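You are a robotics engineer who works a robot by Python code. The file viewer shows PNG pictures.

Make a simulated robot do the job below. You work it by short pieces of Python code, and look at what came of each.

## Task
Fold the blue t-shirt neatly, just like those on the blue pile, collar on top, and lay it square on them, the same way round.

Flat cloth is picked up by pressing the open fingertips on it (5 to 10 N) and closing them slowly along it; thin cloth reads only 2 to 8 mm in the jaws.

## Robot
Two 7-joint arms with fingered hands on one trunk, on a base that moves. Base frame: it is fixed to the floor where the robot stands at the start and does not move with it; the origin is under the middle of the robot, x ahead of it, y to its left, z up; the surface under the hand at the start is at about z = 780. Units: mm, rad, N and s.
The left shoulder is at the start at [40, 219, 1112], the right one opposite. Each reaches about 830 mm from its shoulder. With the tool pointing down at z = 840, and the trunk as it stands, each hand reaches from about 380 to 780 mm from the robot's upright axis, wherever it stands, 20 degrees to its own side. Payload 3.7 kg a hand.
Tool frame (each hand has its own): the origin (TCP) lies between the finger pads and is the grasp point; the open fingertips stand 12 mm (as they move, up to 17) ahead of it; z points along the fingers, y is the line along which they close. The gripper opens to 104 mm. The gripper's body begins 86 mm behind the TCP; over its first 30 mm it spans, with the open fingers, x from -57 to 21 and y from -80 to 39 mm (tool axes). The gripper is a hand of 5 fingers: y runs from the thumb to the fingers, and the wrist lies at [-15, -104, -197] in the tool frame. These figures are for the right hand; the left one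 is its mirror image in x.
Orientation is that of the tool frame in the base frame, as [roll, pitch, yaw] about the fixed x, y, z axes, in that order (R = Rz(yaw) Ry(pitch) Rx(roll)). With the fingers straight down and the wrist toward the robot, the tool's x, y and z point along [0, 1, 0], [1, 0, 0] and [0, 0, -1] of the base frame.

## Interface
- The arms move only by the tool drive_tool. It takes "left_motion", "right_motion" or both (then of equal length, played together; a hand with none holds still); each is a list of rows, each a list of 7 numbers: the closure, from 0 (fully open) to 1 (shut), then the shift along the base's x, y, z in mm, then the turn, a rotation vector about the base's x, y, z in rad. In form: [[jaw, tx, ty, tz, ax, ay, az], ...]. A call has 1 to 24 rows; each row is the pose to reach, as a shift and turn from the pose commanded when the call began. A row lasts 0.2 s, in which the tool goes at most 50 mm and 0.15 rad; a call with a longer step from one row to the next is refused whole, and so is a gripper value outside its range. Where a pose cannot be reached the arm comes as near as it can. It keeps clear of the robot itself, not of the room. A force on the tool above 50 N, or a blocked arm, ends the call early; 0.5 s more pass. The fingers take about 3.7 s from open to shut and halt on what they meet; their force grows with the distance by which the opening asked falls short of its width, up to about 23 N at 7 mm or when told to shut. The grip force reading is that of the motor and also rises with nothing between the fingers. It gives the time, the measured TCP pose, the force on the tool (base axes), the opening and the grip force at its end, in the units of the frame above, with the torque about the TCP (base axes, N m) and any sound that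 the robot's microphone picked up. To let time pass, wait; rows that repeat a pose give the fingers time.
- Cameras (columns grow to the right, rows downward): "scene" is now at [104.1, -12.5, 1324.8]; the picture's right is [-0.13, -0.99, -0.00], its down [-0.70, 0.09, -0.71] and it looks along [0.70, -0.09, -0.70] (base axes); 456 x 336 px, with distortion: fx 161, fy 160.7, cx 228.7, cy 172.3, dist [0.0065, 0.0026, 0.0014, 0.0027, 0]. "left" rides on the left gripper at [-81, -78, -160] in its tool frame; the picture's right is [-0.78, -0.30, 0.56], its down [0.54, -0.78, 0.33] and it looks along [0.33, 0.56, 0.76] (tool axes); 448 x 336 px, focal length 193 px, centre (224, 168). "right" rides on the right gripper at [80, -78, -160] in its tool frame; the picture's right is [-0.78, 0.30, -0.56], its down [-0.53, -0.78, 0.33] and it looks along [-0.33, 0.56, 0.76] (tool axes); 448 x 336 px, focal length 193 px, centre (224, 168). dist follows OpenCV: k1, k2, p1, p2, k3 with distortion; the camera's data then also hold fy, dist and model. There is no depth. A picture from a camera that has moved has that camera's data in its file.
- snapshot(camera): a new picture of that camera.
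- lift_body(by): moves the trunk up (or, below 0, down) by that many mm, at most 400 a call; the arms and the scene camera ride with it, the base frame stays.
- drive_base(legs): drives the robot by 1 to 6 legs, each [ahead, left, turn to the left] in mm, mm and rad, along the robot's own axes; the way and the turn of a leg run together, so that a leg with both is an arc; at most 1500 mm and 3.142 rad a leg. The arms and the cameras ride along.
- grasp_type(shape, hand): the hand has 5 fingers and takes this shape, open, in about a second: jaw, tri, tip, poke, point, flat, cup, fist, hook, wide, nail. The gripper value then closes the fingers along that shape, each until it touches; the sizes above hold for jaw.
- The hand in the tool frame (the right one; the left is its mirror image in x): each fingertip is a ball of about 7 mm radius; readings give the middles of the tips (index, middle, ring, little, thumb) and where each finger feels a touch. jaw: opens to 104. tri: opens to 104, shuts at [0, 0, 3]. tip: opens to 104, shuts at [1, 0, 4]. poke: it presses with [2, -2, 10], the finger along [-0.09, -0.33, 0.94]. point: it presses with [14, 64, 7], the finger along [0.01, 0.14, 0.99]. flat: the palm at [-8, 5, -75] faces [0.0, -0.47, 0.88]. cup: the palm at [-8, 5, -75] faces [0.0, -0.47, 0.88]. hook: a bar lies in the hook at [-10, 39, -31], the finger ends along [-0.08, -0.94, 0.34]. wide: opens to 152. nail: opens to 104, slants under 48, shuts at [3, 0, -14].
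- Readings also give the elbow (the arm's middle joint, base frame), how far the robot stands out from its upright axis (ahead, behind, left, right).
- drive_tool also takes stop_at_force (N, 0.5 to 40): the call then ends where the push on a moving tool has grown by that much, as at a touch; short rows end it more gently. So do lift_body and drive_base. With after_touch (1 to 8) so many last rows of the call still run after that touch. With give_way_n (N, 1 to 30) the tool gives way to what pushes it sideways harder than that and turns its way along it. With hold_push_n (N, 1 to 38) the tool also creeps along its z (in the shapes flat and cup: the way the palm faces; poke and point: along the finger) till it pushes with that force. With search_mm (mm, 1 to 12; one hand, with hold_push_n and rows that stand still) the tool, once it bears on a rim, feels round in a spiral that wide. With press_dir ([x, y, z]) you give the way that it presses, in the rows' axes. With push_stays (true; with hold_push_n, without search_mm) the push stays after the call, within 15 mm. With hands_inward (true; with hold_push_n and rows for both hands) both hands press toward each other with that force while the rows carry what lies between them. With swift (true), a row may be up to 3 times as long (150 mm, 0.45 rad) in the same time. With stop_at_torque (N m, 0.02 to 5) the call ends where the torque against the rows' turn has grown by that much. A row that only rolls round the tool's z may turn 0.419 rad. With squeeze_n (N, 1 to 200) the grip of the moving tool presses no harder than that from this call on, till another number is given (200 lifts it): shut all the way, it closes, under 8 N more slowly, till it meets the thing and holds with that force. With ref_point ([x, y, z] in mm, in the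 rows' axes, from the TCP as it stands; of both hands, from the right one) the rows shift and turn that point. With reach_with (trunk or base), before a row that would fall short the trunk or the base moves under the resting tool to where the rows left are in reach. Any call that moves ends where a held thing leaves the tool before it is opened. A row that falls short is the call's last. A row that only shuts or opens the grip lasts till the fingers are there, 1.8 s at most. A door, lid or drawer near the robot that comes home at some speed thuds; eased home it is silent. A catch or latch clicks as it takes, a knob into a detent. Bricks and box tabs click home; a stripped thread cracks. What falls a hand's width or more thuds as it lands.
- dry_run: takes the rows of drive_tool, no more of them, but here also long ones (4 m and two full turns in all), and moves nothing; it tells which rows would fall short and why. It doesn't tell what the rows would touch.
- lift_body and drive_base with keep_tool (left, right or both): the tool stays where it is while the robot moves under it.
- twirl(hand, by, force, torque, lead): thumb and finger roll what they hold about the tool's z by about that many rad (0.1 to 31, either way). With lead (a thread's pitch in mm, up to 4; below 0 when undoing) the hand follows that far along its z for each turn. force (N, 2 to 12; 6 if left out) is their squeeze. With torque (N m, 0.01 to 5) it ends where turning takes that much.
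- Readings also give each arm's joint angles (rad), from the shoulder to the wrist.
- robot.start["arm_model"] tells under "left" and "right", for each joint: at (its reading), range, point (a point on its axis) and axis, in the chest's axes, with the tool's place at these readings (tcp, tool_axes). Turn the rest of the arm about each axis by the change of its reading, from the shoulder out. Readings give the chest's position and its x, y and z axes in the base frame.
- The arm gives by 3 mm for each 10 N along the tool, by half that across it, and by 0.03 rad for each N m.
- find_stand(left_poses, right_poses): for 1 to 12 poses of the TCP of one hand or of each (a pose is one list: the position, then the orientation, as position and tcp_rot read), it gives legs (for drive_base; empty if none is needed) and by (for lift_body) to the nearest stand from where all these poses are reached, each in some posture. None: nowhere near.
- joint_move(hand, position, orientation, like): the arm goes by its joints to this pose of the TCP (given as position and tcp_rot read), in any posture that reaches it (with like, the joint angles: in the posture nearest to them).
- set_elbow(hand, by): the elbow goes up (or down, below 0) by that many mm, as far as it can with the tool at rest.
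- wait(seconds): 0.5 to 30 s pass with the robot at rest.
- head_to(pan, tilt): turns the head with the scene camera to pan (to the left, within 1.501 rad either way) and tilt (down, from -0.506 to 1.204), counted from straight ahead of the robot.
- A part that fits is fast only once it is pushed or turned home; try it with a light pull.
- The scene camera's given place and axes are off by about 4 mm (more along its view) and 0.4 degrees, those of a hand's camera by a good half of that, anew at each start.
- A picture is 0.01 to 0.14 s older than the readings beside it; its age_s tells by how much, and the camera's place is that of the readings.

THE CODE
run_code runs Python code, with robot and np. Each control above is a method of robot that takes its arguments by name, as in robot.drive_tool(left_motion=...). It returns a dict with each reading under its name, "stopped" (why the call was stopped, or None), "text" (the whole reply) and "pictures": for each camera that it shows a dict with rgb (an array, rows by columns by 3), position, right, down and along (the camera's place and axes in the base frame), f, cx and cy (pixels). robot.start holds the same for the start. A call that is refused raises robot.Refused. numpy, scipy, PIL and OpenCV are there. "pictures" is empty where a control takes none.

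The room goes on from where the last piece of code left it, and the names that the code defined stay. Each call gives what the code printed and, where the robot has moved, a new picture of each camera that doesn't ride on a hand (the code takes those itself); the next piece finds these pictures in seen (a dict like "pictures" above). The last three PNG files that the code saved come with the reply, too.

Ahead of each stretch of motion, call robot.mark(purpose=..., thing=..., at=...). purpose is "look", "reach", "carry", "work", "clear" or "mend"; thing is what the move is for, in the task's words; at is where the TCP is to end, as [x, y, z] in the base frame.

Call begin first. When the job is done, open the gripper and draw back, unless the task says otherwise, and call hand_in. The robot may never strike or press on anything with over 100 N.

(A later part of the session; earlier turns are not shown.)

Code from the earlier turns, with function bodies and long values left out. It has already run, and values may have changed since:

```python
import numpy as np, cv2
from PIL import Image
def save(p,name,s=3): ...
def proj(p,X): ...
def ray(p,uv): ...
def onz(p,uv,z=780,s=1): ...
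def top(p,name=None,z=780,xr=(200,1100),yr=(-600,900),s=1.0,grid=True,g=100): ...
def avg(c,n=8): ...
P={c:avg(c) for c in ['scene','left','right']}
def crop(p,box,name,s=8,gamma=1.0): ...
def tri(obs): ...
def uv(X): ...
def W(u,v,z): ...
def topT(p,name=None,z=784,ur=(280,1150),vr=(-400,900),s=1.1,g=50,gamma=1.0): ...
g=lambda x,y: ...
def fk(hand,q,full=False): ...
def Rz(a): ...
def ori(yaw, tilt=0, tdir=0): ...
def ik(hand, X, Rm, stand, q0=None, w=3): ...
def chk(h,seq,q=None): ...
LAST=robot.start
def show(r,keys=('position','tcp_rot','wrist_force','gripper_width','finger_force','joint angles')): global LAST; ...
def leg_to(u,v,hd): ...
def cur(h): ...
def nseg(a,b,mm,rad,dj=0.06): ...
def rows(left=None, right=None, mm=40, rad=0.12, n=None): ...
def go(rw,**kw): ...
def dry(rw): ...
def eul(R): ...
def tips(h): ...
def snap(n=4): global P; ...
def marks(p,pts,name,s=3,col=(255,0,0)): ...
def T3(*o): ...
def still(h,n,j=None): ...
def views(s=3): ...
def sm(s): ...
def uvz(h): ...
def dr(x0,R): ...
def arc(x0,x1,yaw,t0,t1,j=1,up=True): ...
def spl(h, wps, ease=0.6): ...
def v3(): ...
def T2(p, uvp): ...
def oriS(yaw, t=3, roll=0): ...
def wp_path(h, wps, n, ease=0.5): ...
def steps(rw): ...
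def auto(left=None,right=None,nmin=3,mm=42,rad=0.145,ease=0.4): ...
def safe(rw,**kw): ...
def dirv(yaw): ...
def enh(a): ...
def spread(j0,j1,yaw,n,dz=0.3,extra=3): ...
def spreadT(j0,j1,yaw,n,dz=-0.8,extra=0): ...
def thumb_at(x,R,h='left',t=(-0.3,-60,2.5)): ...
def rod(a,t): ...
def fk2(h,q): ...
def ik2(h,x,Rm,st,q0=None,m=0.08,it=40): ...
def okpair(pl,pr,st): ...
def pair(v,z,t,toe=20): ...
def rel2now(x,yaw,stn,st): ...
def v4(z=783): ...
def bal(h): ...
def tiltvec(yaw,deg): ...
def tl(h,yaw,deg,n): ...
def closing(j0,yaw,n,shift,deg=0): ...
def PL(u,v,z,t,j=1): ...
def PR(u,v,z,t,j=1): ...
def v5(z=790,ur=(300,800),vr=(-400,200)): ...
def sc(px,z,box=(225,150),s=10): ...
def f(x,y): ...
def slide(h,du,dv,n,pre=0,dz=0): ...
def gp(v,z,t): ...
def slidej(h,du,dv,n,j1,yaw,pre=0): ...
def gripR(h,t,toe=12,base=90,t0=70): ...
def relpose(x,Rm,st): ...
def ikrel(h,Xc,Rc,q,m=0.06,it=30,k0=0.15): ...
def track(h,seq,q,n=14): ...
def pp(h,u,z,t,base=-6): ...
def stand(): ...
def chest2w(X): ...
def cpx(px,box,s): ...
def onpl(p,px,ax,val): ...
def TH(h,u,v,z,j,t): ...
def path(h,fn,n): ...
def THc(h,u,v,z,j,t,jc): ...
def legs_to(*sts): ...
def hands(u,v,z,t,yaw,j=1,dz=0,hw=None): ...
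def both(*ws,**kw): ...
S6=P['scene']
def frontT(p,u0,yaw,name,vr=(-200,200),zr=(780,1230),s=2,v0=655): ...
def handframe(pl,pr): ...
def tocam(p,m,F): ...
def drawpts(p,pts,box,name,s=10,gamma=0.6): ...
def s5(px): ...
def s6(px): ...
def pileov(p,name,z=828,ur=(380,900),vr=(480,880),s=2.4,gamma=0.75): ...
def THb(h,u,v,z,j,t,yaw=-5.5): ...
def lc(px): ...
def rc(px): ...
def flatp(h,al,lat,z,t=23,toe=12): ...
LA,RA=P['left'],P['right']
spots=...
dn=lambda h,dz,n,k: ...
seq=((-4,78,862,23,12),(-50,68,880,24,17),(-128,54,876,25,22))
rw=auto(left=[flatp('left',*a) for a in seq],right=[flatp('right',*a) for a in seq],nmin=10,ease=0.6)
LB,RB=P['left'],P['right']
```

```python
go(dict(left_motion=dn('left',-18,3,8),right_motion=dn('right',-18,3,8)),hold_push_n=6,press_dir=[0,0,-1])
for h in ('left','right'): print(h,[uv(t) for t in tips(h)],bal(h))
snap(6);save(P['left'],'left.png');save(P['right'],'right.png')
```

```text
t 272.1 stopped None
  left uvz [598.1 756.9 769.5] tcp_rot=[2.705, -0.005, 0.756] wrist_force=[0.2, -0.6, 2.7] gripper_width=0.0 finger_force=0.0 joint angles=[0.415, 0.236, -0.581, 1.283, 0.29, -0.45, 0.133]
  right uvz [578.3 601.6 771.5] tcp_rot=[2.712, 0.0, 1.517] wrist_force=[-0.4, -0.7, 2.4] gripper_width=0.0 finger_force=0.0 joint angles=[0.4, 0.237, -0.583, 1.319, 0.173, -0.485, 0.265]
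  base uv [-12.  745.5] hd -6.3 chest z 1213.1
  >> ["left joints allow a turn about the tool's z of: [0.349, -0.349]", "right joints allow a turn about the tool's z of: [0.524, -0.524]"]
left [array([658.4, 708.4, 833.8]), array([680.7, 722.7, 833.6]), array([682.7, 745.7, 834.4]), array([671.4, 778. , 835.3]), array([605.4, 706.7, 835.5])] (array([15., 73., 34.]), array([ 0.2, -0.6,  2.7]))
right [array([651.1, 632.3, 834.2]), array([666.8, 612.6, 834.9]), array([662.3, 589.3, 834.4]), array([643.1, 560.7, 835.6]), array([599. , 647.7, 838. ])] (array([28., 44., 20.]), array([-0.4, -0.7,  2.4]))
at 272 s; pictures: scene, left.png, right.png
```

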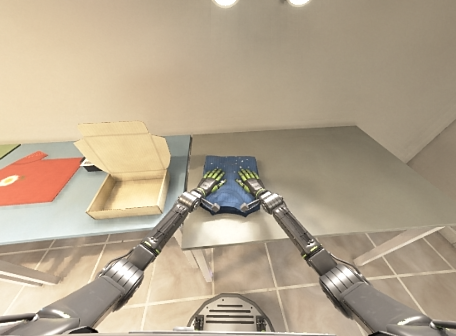

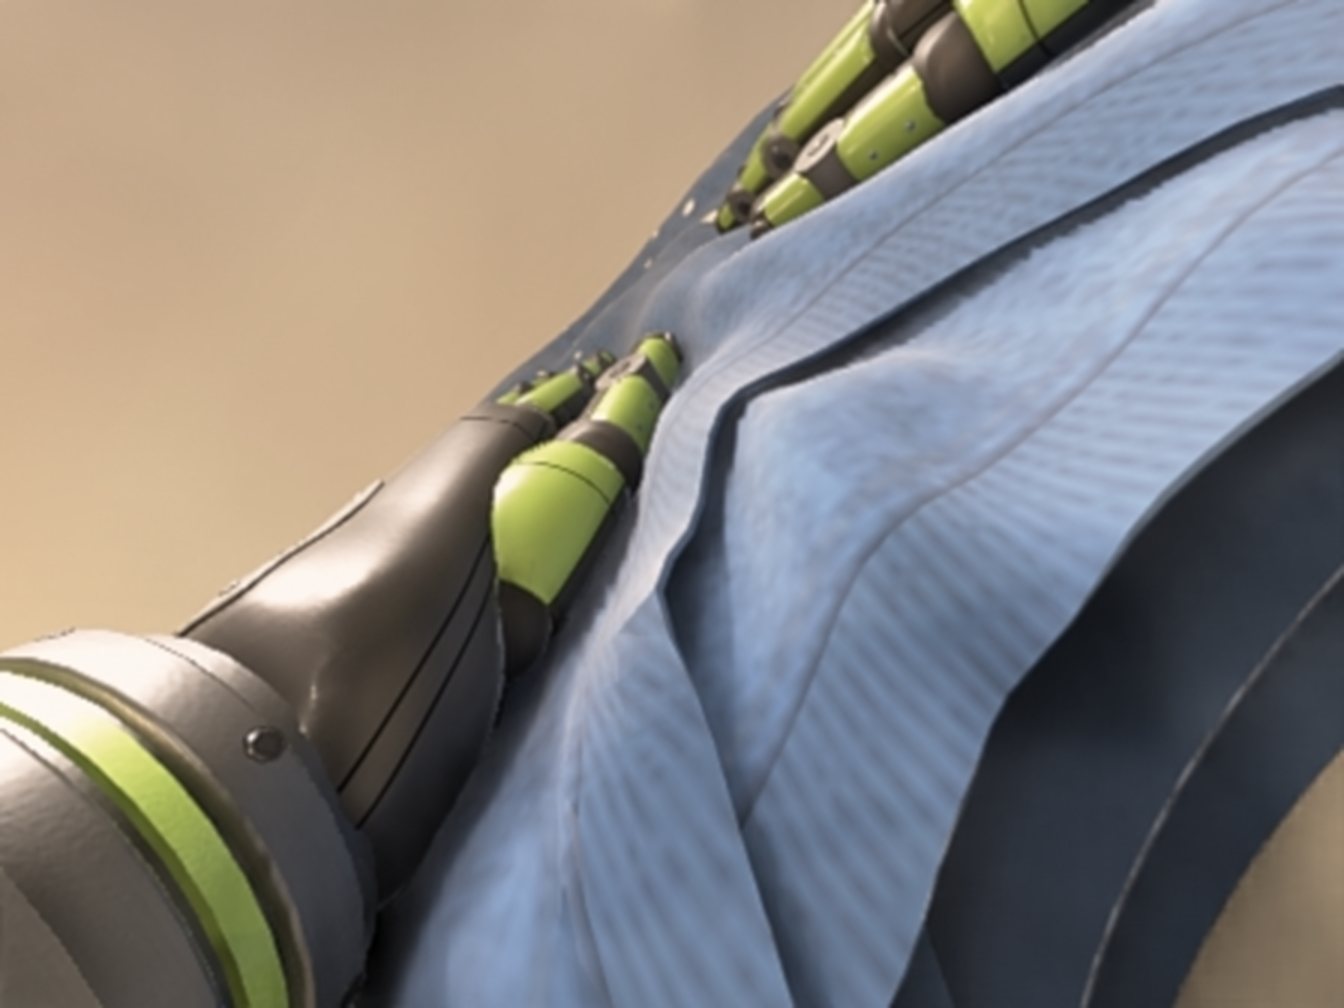

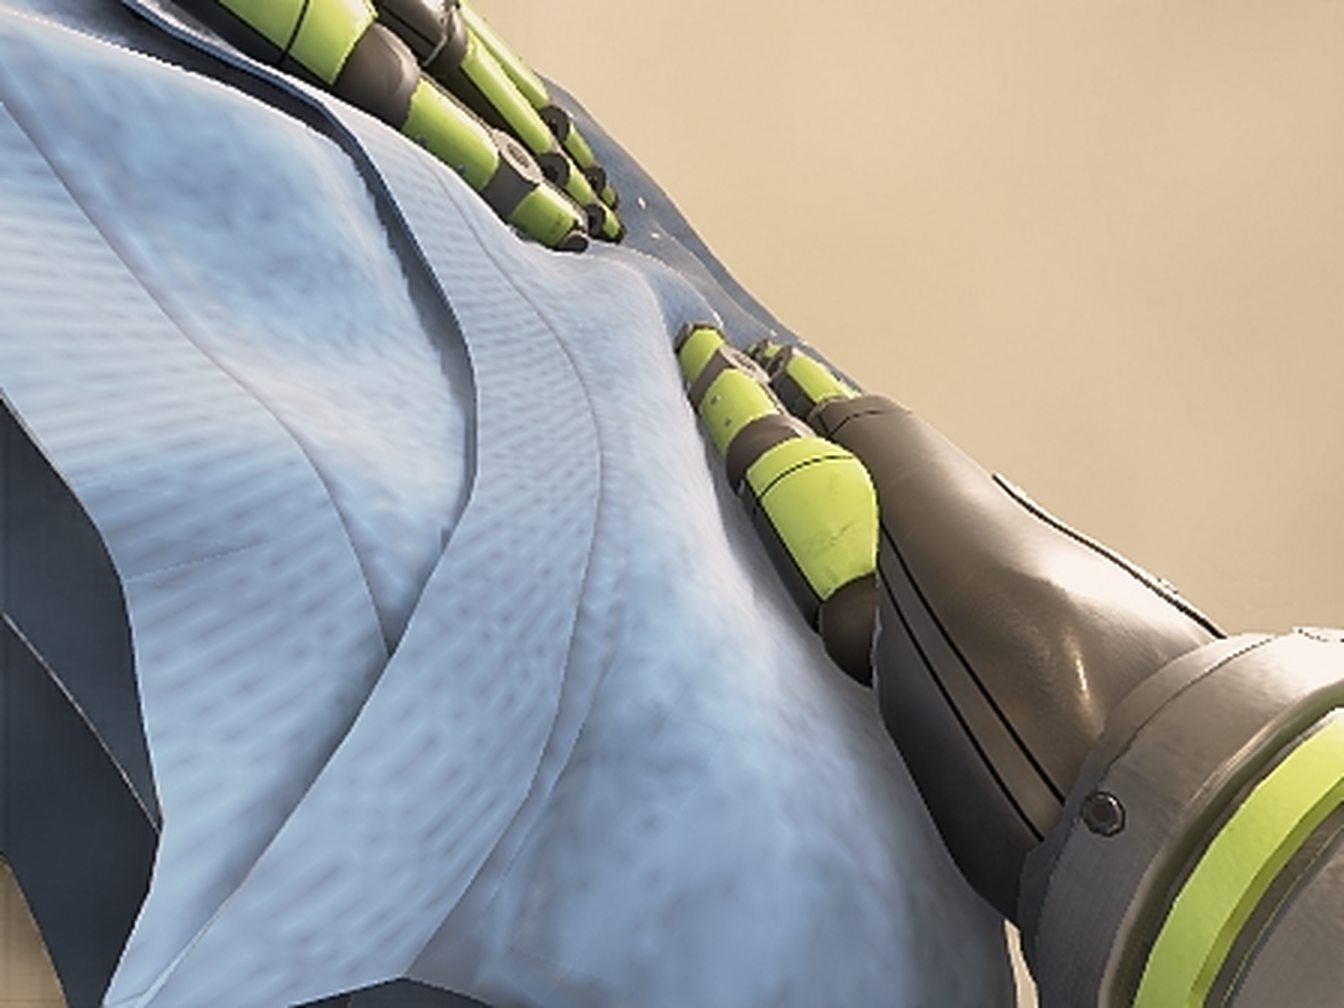

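```python
seq=((-130,55,880,25,22),(-215,85,950,29,20),(-350,150,1040,33,18))
robot.mark(purpose='clear',thing='blue t-shirt',at=W(*flatp('left',*seq[-1])[1]).tolist())
rw=auto(left=[flatp('left',*a) for a in seq],right=[flatp('right',*a) for a in seq],nmin=14,ease=0.6)
safe(rw)
snap(12);LC,RC,SC=P['left'],P['right'],P['scene']
save(LC,'left.png');save(RC,'right.png');pileov(SC,'c.png',z=834)
```

```text
left hand would fall short: row 14 (row 14: joint 4 at its end (1 is at the shoulder); short by 5.0 mm and 0.0 rad; the last pose is in reach with the trunk moved by -300.0 mm; with reach_with the robot looks for a place from which the rows are in reach)
right hand would fall short: row 14 (row 14: joint 4 at its end (1 is at the shoulder); short by 18.0 mm and 0.0 rad; the last pose is in reach with the trunk moved by -300.0 mm; with reach_with the robot looks for a place from which the rows are in reach)
left fingertips at the last pose, as now bent (base frame): [[679.0, 658.0, 1035.0], [703.0, 667.0, 1039.0], [711.0, 689.0, 1037.0], [707.0, 723.0, 1035.0], [626.0, 668.0, 1034.0]]
right fingertips at the last pose, as now bent (base frame): [[571.0, 418.0, 1042.0], [579.0, 394.0, 1044.0], [567.0, 374.0, 1042.0], [538.0, 355.0, 1040.0], [529.0, 453.0, 1039.0]]
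Traceback (most recent call last):
  File "code122", line 4, in <module>
    safe(rw)
    ~~~~^^^^
  File "code29", line 18, in safe
    if 'every row' not in d['text']: print(d['text']); raise RuntimeError('not in reach')
                                                       ^^^^^^^^^^^^^^^^^^^^^^^^^^^^^^^^^^
RuntimeError: not in reach
at 272 s; pictures: scene
```

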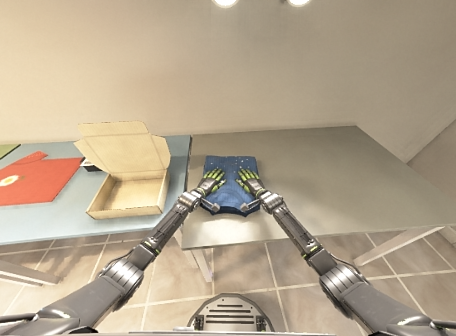

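```python
seq=((-130,55,880,25,22),(-200,90,955,29,20),(-295,165,1055,33,18))
robot.mark(purpose='clear',thing='blue t-shirt',at=W(*flatp('left',*seq[-1])[1]).tolist())
rw=auto(left=[flatp('left',*a) for a in seq],right=[flatp('right',*a) for a in seq],nmin=14,ease=0.6)
safe(rw)
snap(12);LC,RC,SC=P['left'],P['right'],P['scene']
save(LC,'left.png');save(RC,'right.png');pileov(SC,'c.png',z=834)
```

```text
t 276.5 stopped None
  left uvz [454.9 876.5 979.3] tcp_rot=[2.576, -0.003, 0.824] wrist_force=[0.8, -0.3, -0.1] gripper_width=0.0 finger_force=0.0 joint angles=[-0.014, 0.654, -0.18, 2.382, 0.367, -0.929, 0.358]
  right uvz [409.1 521.5 983.4] tcp_rot=[2.572, 0.004, 1.454] wrist_force=[-0.1, -0.7, 0.1] gripper_width=0.0 finger_force=0.1 joint angles=[-0.019, 0.653, -0.208, 2.426, 0.265, -0.974, 0.44]
  base uv [-12.  745.5] hd -6.3 chest z 1213.1
  >> ["left joints allow a turn about the tool's z of: [5.061, -1.047]", "right joints allow a turn about the tool's z of: [1.047, -5.061]"]
at 277 s; pictures: scene, left.png, right.png, c.png
```

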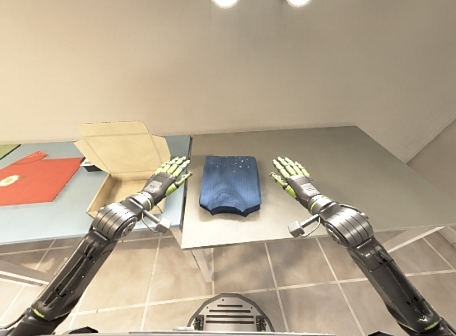

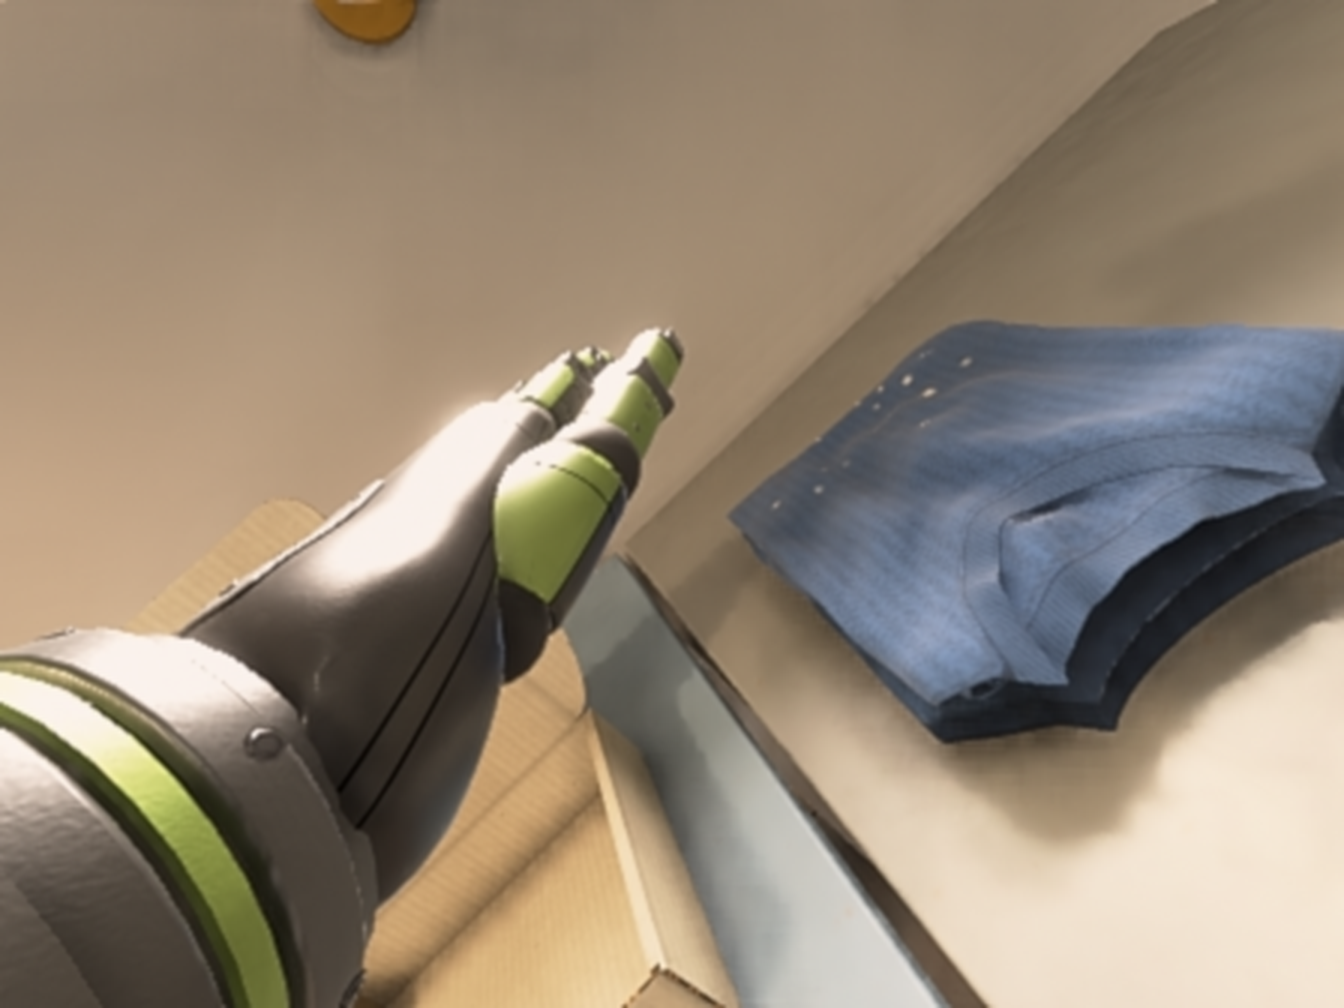

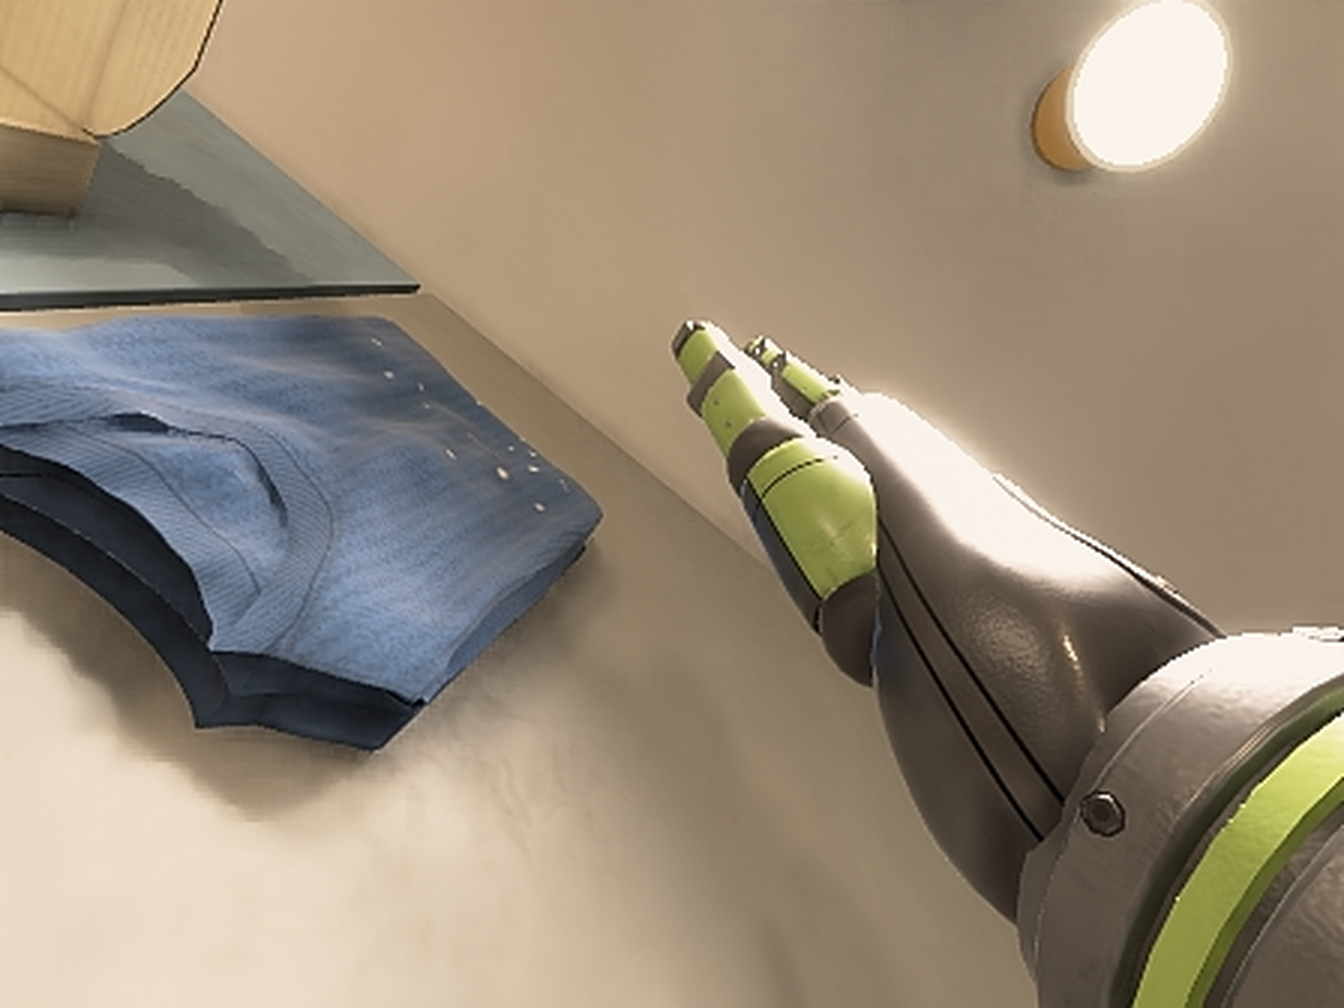

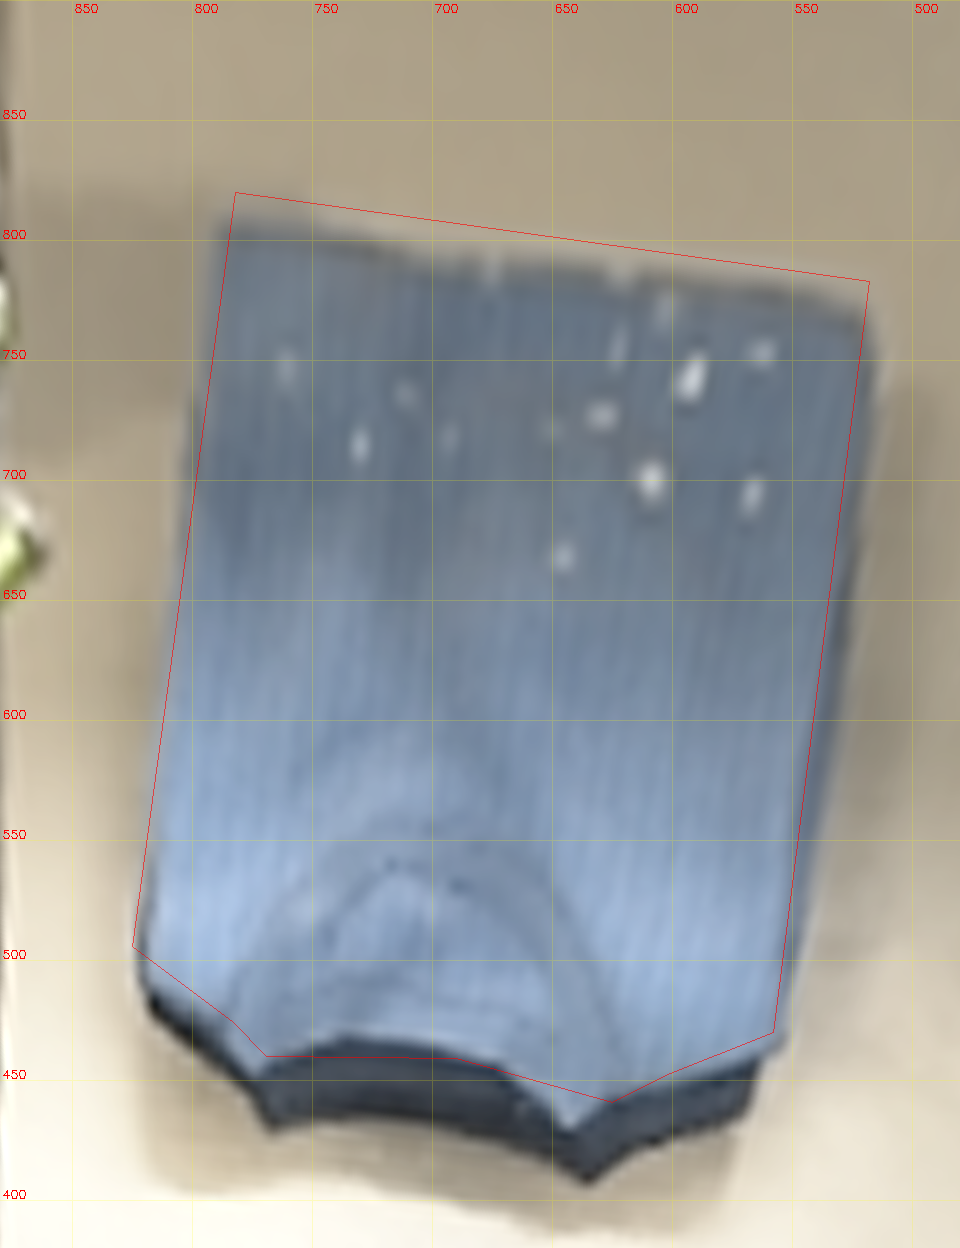

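```python
for nm,a,b in [('dot',(776,505),(377,343)),('dot',(819,489),(388,374)),('dot',(929,392),(502,473)),('dot',(966,361),(540,507)),('dot',(907,379),(533,469)),('dot',(924,424),(451,454)),('tip R',(1323,484),(211,650)),('far L',(729,517),(385,320)),('far R',(975,321),(601,513)),('neck front',(1003,523),(140,413))]:
    print(nm,T3((LC,a),(RC,b)))
A_=np.hstack([S6['rgb'][110:230,0:300],]);B_=SC['rgb'][110:230,0:300]
Image.fromarray(np.vstack([A_,B_])).resize((1350,1080),Image.BICUBIC).save('a.png')
print(LAST['text'])
```

```text
dot (array([724.5, 766.4, 846. ]), [array([-0.3, -0.4]), array([-0.3,  0.4])])
dot (array([697.1, 736.5, 843.1]), [array([-0.4, -0.4]), array([-0.4,  0.4])])
dot (array([685.5, 617.2, 841.3]), [array([-0.2, -0.2]), array([-0.2,  0.2])])
dot (array([684.5, 575.8, 838.1]), [array([-0.2, -0.2]), array([-0.2,  0.2])])
dot (array([727.7, 601.7, 841.5]), [array([-0.1, -0.1]), array([-0.1,  0. ])])
dot (array([655.8, 653.3, 842.5]), [array([-0.4, -0.4]), array([-0.4,  0.4])])
tip R (array([435.2, 645.9, 820.8]), [array([-0.6, -0.3]), array([-0.5,  0.4])])
far L (array([785.7, 795. , 840.5]), [array([-0.3, -0.4]), array([-0.3,  0.3])])
far R (array([711. , 531.4, 850.3]), [array([-1.5, -1.6]), array([-1.4,  1.5])])
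neck front (array([488.5, 740.9, 867.1]), [array([4.6, 3.6]), array([ 5. , -3.8])])
t: 276.5
left_position: [693.7, 702.8, 979.3]
left_tcp_rot: [2.576, -0.003, 0.824]
left_wrist_force: [0.8, -0.3, -0.1]
left_ft_torque: [-0.01, 0.05, -0.06]
left_gripper_width: 0.0
left_finger_force: 0.0
left_shape: flat
left_fingertips: [[-12.2, 95.6, -24.9], [10.9, 105.6, -19.3], [31.4, 96.3, -24.2], [55.6, 75.2, -35.2], [-41.7, 57.3, -47.0]]
left_joint angles: [-0.014, 0.654, -0.18, 2.382, 0.367, -0.929, 0.358]
left_elbow: [423.8, 1070.0, 960.0]
right_position: [545.0, 377.2, 983.4]
right_tcp_rot: [2.572, 0.004, 1.454]
right_wrist_force: [-0.1, -0.7, 0.1]
right_ft_torque: [0.06, 0.03, 0.12]
right_gripper_width: 0.0
right_finger_force: 0.1
right_shape: flat
right_fingertips: [[12.1, 98.4, -26.6], [-11.5, 105.7, -18.5], [-32.4, 97.6, -24.5], [-55.5, 74.8, -36.2], [40.7, 56.8, -47.7]]
right_joint angles: [-0.019, 0.653, -0.208, 2.426, 0.265, -0.974, 0.44]
right_elbow: [97.8, 320.1, 958.8]
left joints allow a turn about the tool's z of: [5.061, -1.047]
right joints allow a turn about the tool's z of: [1.047, -5.061]
trunk travel left (down, up): [-451.0, 21.0]
robot x, y, heading: [209.0, 715.7, -0.41]
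stands out: [540.0, 310.0, 480.0, 480.0]
chest position: [210.7, 716.4, 1213.1]
chest axes: [[0.9175, -0.3978, -0.0007], [0.3978, 0.9175, 0.0], [0.0006, -0.0003, 1.0]]
head pan, tilt: [0.0, 0.799]
at 277 s; pictures: a.png
```

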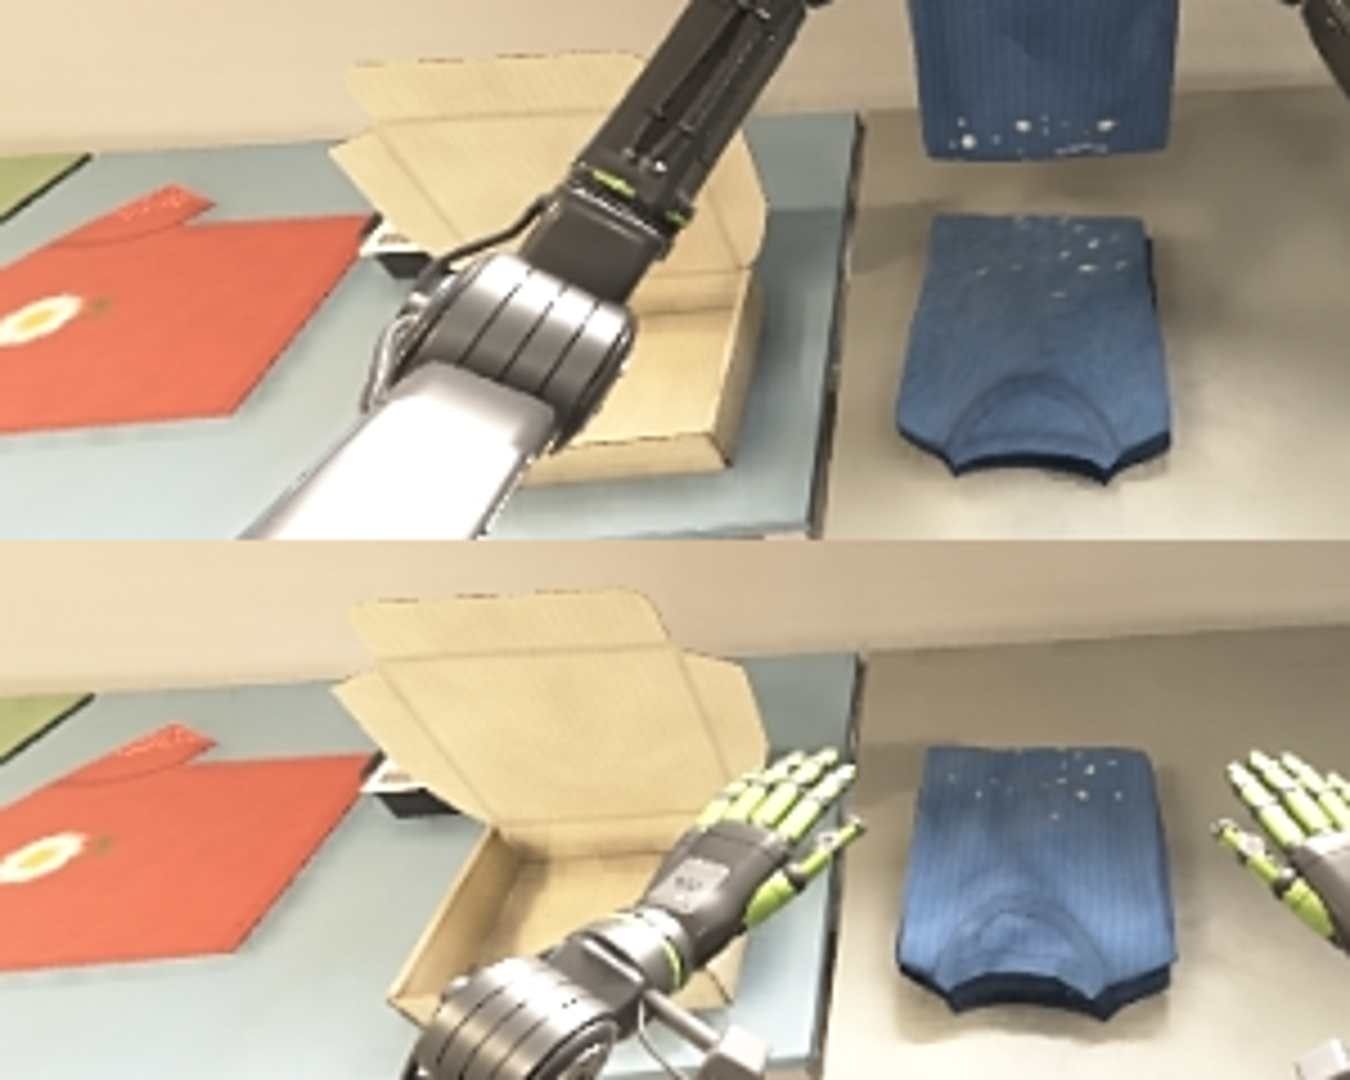

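Request:
hand_in()

```text
Handed in.
```

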